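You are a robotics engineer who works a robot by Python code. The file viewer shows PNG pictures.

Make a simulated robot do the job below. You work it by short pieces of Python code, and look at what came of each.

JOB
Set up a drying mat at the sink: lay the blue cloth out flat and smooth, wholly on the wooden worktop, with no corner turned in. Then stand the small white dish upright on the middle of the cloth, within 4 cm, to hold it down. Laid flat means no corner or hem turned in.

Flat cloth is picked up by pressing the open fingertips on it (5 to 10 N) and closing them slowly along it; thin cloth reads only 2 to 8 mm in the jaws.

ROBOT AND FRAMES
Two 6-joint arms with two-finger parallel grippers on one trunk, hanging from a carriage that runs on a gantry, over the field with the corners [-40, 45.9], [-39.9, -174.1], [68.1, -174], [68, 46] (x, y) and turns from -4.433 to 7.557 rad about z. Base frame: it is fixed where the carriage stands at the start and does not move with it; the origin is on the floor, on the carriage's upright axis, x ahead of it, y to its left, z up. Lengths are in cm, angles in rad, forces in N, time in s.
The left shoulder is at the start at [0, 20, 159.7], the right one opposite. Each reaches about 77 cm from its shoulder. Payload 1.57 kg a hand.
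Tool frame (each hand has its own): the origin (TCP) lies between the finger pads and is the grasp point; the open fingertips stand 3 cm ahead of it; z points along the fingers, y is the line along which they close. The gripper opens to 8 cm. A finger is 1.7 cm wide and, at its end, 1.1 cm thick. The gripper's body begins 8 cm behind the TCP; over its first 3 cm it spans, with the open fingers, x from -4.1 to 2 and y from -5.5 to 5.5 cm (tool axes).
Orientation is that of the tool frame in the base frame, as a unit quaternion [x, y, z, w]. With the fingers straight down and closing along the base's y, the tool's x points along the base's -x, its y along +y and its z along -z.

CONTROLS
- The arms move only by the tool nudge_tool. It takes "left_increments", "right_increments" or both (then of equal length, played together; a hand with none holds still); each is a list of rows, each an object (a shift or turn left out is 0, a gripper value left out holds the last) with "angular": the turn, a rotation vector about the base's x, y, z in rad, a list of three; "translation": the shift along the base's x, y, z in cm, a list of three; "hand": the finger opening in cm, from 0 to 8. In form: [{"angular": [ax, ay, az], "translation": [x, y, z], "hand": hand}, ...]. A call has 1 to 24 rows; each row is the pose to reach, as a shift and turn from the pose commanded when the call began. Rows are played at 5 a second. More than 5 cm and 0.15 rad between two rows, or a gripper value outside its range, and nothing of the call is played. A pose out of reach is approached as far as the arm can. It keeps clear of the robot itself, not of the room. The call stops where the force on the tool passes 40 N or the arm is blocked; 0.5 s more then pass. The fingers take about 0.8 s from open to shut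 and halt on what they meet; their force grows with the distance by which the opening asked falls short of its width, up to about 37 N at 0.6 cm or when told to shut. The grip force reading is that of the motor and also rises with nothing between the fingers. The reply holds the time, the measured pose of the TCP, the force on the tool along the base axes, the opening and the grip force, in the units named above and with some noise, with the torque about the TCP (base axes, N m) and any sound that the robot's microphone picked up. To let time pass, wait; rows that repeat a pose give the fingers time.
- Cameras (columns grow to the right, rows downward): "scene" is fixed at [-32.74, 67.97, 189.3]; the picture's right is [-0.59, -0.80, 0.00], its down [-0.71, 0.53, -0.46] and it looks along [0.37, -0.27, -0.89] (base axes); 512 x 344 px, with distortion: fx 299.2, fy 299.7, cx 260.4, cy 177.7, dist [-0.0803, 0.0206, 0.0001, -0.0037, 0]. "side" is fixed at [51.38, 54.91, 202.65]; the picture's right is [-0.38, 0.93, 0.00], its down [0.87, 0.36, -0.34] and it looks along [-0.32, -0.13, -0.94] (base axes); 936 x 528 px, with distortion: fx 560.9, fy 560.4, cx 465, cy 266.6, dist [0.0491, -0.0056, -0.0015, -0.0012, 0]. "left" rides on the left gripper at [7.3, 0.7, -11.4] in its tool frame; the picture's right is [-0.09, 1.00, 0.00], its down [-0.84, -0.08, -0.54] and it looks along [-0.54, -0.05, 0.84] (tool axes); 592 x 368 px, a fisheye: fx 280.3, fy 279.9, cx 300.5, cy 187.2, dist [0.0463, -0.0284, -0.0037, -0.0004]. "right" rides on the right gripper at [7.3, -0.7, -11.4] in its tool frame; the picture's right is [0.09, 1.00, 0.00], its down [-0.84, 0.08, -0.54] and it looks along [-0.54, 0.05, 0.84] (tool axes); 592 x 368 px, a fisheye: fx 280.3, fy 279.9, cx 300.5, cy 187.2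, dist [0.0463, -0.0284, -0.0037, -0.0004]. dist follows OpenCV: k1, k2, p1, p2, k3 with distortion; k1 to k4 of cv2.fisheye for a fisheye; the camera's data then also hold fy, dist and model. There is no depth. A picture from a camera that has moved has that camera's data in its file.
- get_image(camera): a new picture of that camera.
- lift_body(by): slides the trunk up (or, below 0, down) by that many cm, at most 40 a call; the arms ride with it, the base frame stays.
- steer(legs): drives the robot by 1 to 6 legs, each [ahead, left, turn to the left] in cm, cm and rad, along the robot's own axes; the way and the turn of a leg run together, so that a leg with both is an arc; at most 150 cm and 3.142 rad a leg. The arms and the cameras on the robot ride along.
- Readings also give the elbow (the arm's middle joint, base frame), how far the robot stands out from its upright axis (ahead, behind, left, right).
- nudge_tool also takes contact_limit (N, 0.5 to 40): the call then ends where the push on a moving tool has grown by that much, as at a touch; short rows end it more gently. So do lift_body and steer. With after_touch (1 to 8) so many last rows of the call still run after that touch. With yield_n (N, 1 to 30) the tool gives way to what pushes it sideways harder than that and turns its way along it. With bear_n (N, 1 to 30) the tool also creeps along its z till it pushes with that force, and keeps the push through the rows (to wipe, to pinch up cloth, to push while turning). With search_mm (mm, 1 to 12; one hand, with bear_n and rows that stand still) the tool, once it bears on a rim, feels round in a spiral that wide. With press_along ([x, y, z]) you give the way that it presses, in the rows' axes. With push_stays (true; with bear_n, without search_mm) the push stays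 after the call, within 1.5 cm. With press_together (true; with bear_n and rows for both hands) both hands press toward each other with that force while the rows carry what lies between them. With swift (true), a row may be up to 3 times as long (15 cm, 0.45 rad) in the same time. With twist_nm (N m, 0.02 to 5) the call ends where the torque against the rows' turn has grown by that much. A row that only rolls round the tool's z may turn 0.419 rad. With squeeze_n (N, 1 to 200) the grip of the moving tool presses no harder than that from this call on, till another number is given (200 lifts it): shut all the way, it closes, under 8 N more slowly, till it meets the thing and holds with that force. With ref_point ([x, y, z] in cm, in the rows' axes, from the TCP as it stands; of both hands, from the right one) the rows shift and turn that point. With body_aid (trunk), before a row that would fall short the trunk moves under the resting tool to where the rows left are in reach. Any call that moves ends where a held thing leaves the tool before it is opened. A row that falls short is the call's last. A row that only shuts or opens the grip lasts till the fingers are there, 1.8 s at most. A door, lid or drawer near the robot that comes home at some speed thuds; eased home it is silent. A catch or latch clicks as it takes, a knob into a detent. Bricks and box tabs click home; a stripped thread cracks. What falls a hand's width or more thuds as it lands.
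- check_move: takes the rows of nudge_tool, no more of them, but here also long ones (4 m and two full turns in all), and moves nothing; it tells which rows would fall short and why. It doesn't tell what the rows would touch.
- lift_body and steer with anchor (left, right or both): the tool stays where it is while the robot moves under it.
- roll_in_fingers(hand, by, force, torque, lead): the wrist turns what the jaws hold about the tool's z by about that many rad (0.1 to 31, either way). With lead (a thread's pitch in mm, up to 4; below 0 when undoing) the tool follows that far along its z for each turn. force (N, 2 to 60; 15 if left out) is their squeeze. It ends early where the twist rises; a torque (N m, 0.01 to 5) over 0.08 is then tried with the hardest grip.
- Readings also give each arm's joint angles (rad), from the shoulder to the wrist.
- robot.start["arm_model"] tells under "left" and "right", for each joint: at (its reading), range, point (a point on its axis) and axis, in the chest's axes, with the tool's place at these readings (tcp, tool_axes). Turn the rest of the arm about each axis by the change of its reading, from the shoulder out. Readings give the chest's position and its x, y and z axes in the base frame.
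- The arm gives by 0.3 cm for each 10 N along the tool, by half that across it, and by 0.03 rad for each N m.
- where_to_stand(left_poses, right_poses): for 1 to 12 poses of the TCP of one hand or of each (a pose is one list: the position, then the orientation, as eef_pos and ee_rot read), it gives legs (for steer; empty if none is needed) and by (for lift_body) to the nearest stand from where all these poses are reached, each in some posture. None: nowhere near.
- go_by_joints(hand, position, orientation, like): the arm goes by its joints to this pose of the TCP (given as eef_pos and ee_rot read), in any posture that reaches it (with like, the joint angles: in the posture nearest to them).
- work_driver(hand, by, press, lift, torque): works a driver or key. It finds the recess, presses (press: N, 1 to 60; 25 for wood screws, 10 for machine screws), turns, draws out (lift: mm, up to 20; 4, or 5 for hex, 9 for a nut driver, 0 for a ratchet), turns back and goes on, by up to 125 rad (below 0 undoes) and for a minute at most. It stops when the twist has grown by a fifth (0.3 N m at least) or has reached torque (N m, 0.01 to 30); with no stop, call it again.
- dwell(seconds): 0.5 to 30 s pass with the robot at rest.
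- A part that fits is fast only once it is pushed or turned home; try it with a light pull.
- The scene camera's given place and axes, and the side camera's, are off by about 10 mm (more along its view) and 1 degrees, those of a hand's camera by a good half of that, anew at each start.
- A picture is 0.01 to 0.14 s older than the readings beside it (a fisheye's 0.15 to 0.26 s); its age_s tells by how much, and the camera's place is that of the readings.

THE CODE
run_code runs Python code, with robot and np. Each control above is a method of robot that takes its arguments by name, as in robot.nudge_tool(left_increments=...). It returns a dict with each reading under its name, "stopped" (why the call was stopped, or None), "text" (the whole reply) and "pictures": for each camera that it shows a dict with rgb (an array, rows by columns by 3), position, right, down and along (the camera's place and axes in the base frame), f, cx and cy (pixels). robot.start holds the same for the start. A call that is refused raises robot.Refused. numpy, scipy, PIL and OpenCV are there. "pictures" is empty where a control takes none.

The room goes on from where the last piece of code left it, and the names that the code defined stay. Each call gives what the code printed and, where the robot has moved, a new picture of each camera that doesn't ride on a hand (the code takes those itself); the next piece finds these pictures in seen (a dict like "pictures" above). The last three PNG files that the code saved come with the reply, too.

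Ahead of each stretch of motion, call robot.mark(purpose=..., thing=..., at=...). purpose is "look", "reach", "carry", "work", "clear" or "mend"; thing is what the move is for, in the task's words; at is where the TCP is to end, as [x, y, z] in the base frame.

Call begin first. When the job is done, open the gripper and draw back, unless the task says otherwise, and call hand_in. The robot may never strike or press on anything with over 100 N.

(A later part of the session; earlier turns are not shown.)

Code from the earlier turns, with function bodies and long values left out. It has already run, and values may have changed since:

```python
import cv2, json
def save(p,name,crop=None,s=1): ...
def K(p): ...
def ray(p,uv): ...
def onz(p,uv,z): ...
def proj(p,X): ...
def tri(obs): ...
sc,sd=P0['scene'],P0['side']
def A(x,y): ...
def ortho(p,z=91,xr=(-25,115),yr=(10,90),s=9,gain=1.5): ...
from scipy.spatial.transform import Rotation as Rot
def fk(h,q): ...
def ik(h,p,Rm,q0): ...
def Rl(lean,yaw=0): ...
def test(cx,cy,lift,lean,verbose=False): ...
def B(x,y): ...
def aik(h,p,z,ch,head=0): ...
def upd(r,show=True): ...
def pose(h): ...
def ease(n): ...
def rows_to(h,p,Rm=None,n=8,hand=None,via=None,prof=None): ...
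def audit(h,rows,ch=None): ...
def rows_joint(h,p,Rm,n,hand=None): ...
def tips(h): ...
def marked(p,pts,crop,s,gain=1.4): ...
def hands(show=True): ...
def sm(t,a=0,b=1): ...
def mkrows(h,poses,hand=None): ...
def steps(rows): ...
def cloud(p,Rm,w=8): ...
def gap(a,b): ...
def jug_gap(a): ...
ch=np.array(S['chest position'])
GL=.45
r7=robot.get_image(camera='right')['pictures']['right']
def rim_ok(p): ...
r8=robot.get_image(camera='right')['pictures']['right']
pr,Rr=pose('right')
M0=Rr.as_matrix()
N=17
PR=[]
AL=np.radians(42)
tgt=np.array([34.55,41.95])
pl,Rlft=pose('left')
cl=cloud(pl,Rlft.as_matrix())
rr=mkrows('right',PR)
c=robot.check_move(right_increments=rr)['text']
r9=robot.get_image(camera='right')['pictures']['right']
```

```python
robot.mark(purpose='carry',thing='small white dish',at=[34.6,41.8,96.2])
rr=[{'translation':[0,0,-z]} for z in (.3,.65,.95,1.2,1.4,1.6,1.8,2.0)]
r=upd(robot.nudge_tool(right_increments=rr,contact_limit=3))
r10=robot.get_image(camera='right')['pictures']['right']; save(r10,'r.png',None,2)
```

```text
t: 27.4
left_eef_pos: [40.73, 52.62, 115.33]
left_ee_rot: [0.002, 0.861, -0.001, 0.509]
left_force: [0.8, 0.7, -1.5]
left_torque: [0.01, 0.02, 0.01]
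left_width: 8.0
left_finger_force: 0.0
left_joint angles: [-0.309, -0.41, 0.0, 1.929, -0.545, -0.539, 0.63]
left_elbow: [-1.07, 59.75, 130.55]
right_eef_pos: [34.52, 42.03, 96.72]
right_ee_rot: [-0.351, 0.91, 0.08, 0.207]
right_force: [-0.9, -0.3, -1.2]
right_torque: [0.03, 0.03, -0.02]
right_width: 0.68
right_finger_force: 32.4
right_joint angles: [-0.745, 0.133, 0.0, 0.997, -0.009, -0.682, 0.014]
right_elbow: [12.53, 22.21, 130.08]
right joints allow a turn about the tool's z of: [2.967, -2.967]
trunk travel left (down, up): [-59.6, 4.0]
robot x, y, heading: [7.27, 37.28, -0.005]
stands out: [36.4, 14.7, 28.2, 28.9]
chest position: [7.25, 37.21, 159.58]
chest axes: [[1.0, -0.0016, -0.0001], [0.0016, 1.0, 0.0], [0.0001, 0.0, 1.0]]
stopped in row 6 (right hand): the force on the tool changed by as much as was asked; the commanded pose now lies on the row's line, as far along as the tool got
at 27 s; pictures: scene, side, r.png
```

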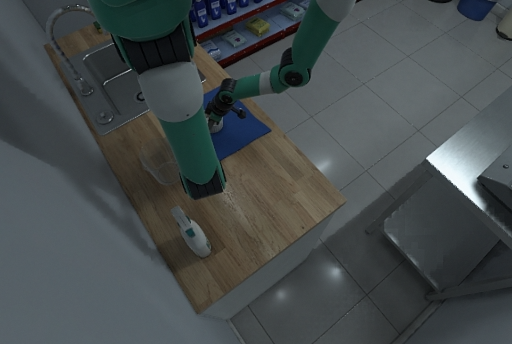

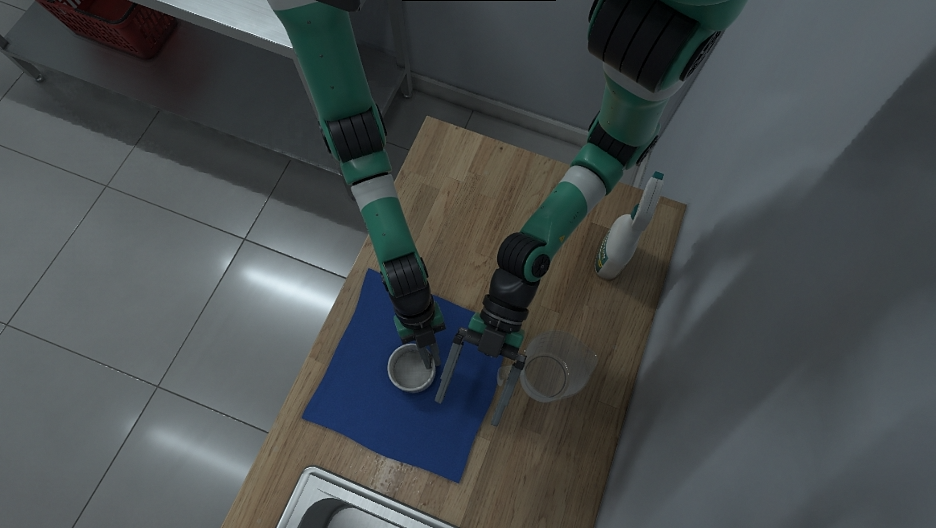

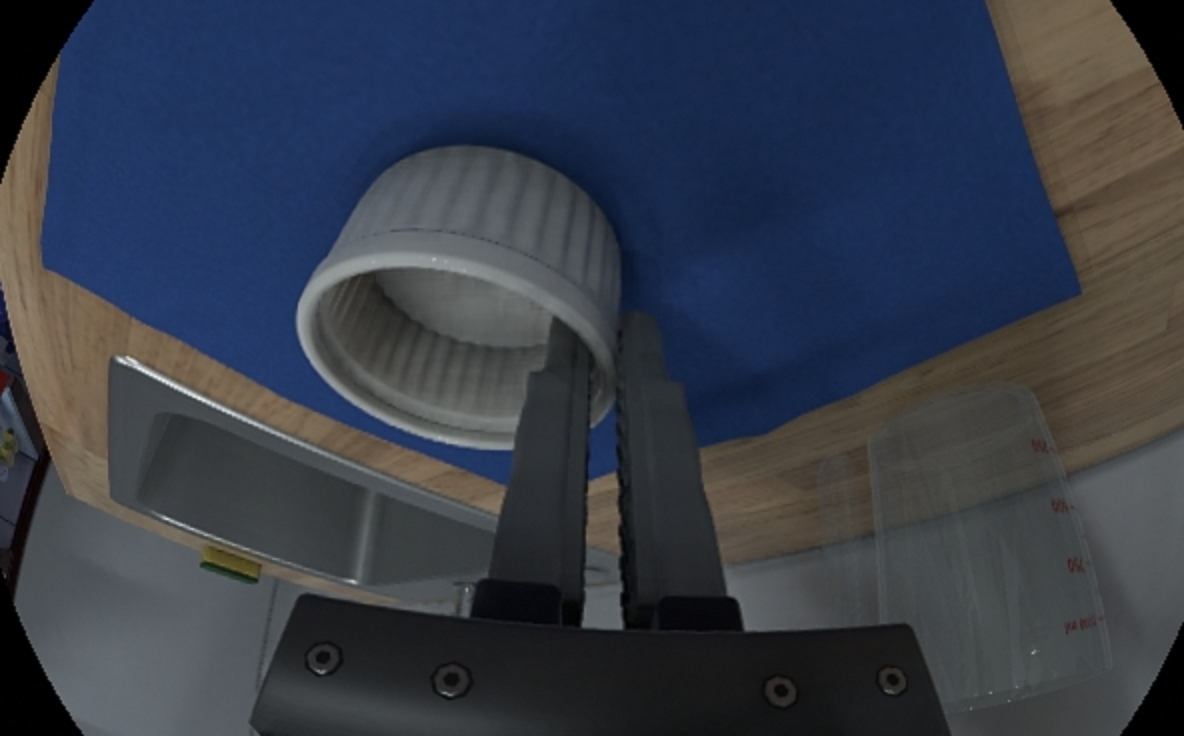

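```python
pr,Rr=pose('right'); M0=Rr.as_matrix(); PR=[];HR=[]
for w in (1.4,2.2,3.0,3.0):
    PR.append((pr+[0,0,-.15],M0)); HR.append(w)
N=11; u=np.array([np.cos(AL),np.sin(AL),0])
for i in range(1,N+1):
    t=i/N
    p=pr+np.array([0,0,-.15+11*sm(t)])-u*(1.0*sm(t,0,.4)+7*sm(t,.25,1))
    PR.append((p,Rot.from_rotvec(-M0[:,1]*.38*sm(t,0,.9)).as_matrix()@M0)); HR.append(3+5*sm(t,.5,1))
for b,w in zip(PR,HR): print(b[0],round(w,1),np.round(aik('right',b[0],b[1][:,2],ch),2)[:4],'gap',gap(cl,cloud(*b,w)).round(1),'tip',b[0]+3*b[1][:,2])
rr=mkrows('right',PR,HR); print(steps(rr))
c=robot.check_move(right_increments=rr)['text']; print(c[:300])
if c.startswith('every row'):
    robot.mark(purpose='clear',thing='small white dish',at=[float(v) for v in PR[-1][0]])
    r=upd(robot.nudge_tool(right_increments=rr))
    r11=robot.get_image(camera='right')['pictures']['right']; save(r11,'r.png',None,2)
    sdF=robot.get_image(camera='side')['pictures']['side']
    save(ortho(sdF,91.1,(-10,75),(10,75),13),'a.png')
```

```text
[34.52 42.03 96.57] 1.4 [0.74 0.13 0.99 0.68] gap 7.9 tip [35.48 42.9  93.87]
[34.52 42.03 96.57] 2.2 [0.74 0.13 0.99 0.68] gap 7.9 tip [35.48 42.9  93.87]
[34.52 42.03 96.57] 3.0 [0.74 0.13 0.99 0.68] gap 7.9 tip [35.48 42.9  93.87]
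[34.52 42.03 96.57] 3.0 [0.74 0.13 0.99 0.68] gap 7.9 tip [35.48 42.9  93.87]
[34.43 41.95 96.79] 3.0 [0.74 0.12 1.02 0.68] gap 7.9 tip [35.41 42.84 94.1 ]
[34.2  41.74 97.44] 3.0 [0.74 0.07 1.09 0.68] gap 8.0 tip [35.24 42.68 94.79]
[33.94 41.5  98.47] 3.0 [0.74 0.02 1.19 0.68] gap 8.1 tip [35.05 42.52 95.88]
[33.5  41.11 99.79] 3.0 [ 0.74 -0.05  1.3   0.67] gap 8.4 tip [34.72 42.22 97.28]
[ 32.88  40.55 101.29] 3.0 [ 0.74 -0.13  1.41  0.65] gap 8.8 tip [34.21 41.76 98.88]
[ 32.03  39.78 102.85] 3.1 [ 0.74 -0.21  1.52  0.62] gap 9.6 tip [ 33.46  41.08 100.56]
[ 31.05  38.91 104.35] 3.9 [ 0.74 -0.28  1.62  0.58] gap 10.7 tip [ 32.57  40.28 102.16]
[ 30.1   38.05 105.67] 5.1 [ 0.74 -0.35  1.7   0.55] gap 11.6 tip [ 31.68  39.48 103.57]
[ 29.29  37.32 106.7 ] 6.5 [ 0.74 -0.41  1.76  0.53] gap 11.2 tip [ 30.92  38.8  104.65]
[ 28.76  36.84 107.35] 7.6 [ 0.74 -0.44  1.8   0.53] gap 10.9 tip [ 30.4   38.33 105.32]
[ 28.57  36.68 107.57] 8.0 [ 0.74 -0.45  1.81  0.54] gap 10.8 tip [ 30.21  38.16 105.54]
(np.float64(1.99), np.float64(0.059))
every row is in reach
t: 30.9
left_eef_pos: [40.73, 52.62, 115.33]
left_ee_rot: [0.001, 0.861, 0.0, 0.509]
left_force: [0.1, -0.1, -0.3]
left_torque: [0.01, -0.01, 0.0]
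left_width: 8.0
left_finger_force: 0.1
left_joint angles: [-0.309, -0.41, 0.0, 1.929, -0.543, -0.539, 0.63]
left_elbow: [-1.07, 59.75, 130.55]
right_eef_pos: [28.52, 36.61, 107.6]
right_ee_rot: [-0.328, 0.855, 0.147, 0.374]
right_force: [0.1, 0.2, -0.1]
right_torque: [0.0, 0.01, -0.01]
right_width: 8.02
right_finger_force: 0.0
right_joint angles: [-0.75, -0.449, 0.0, 1.808, -0.014, -0.532, 0.028]
right_elbow: [0.01, 10.37, 131.02]
right joints allow a turn about the tool's z of: [2.967, -2.967]
trunk travel left (down, up): [-59.6, 4.0]
robot x, y, heading: [7.27, 37.28, -0.005]
stands out: [36.4, 14.7, 28.2, 33.5]
chest position: [7.25, 37.2, 159.58]
chest axes: [[1.0, -0.0015, 0.0], [0.0015, 1.0, 0.0], [0.0, 0.0, 1.0]]
at 31 s; pictures: scene, side, r.png, a.png
```

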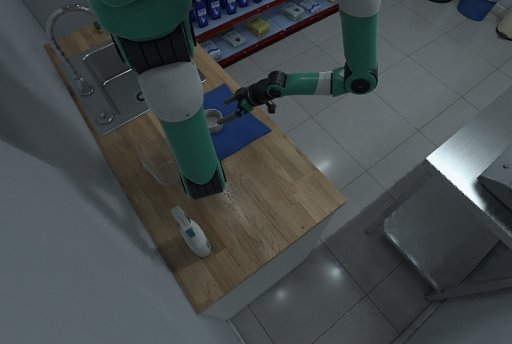

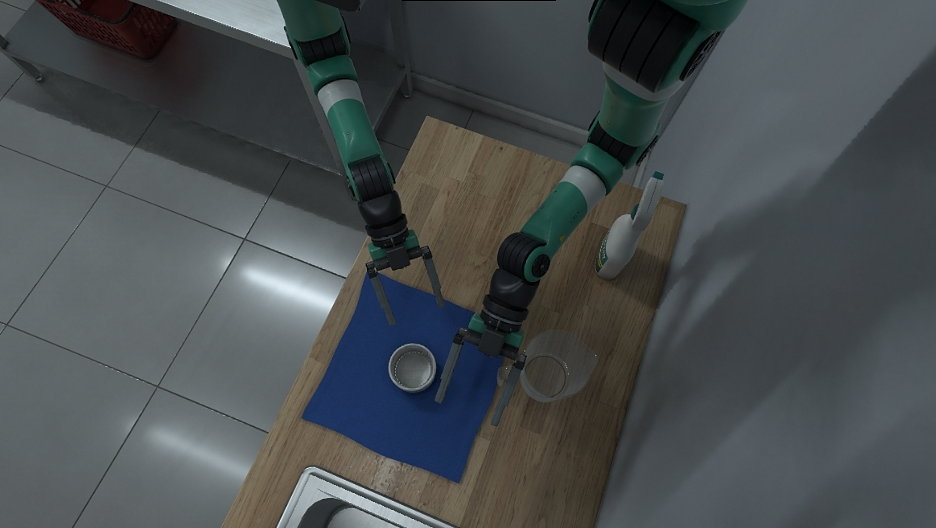

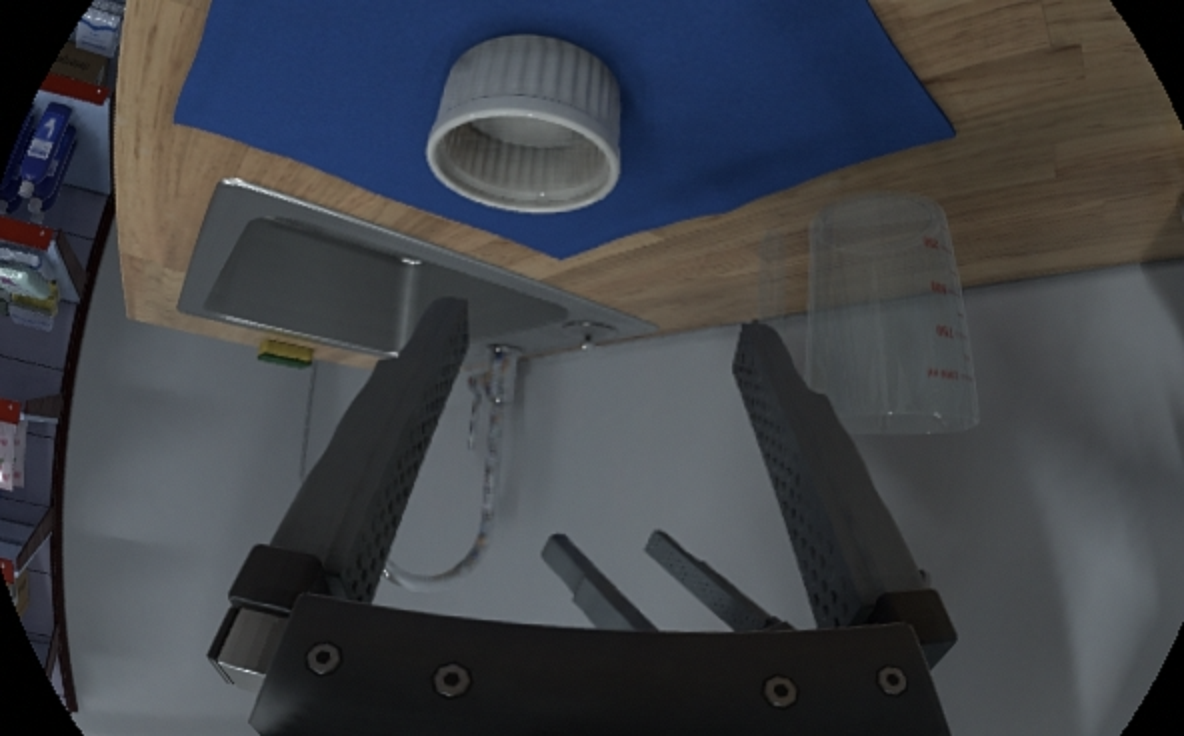

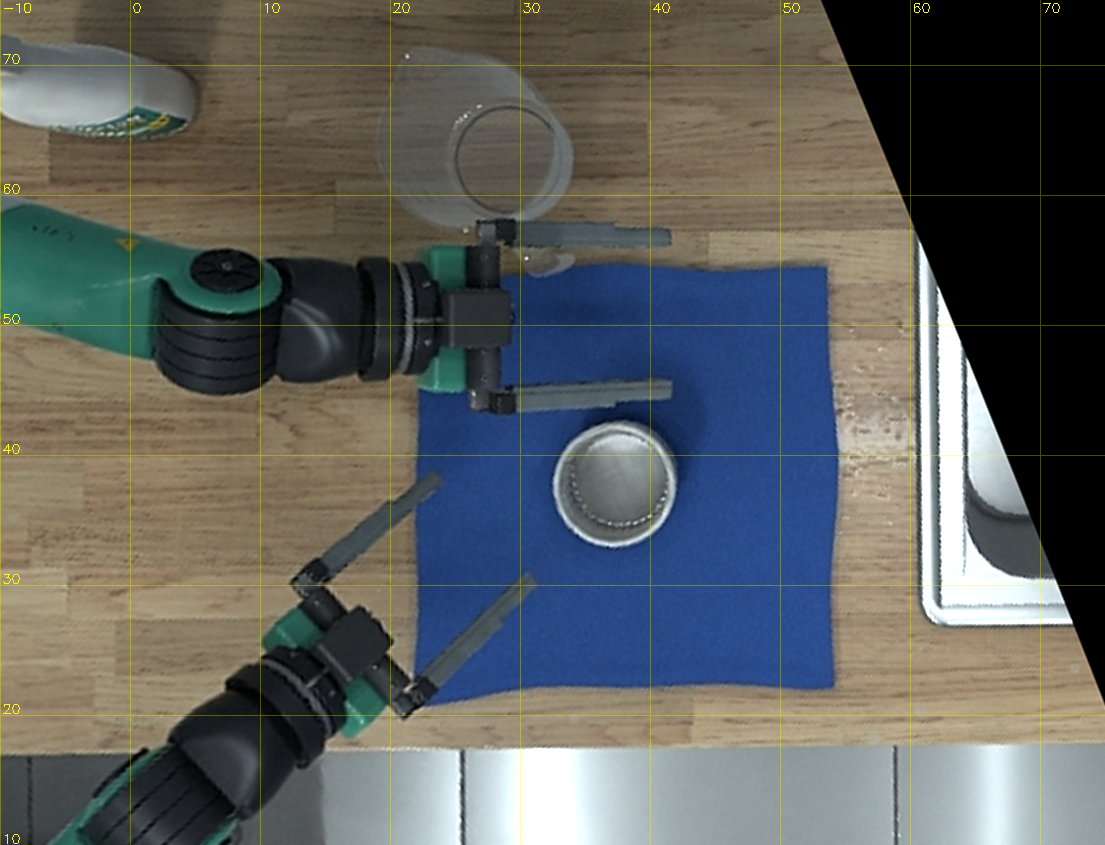

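```python
sdG=robot.get_image(camera='side')['pictures']['side']
cs=onz(sdG,[(368,269),(302,418),(460,483),(513,321)],91.2); print(cs,'sides',np.linalg.norm(cs-np.roll(cs,1,0),axis=1))
im=sdG['rgb'].astype(int); y0,x0=335,380
sub=im[y0:400,x0:440]; m=((sub[...,2]-sub[...,0]<20)&(sub.sum(2)>150)).astype(np.uint8)
m=cv2.morphologyEx(m,cv2.MORPH_OPEN,np.ones((9,9),np.uint8)); n,lab,st,ce=cv2.connectedComponentsWithStats(m); k=1+np.argmax(st[1:,4])
d=onz(sdG,ce[k]+[x0,y0],96); print('dish',d,'cloth middle',cs.mean(0),'off',np.linalg.norm(d[:2]-cs.mean(0)[:2]))
save(np.hstack([marked(sd,[],(280,140,700,520),1.6),marked(sdG,[],(280,140,700,520),1.6)]),'a.png')
```

```text
[[21.97 20.8  91.2 ]
 [54.1  22.37 91.2 ]
 [53.46 54.78 91.2 ]
 [20.99 53.08 91.2 ]] sides [32.29 32.17 32.42 32.52]
dish [38.42 39.33 96.  ] cloth middle [37.63 37.76 91.2 ] off 1.7598421223275162
at 31 s; pictures: a.png
```

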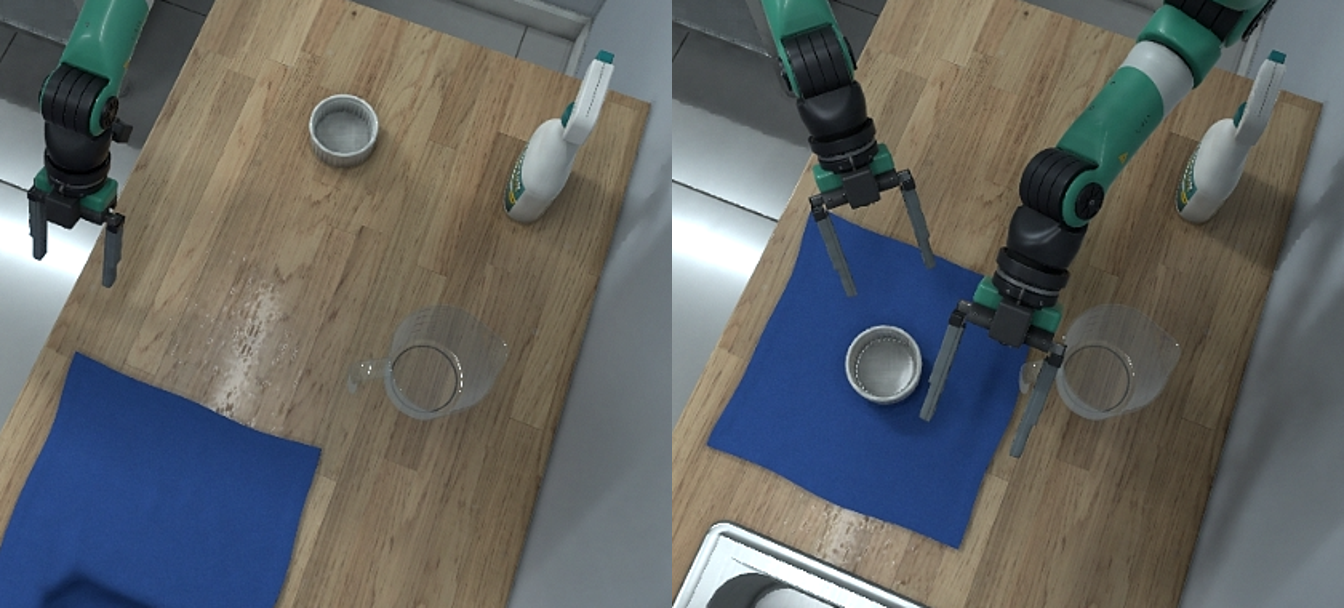

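Request:
hand_in()

```text
Handed in.
```

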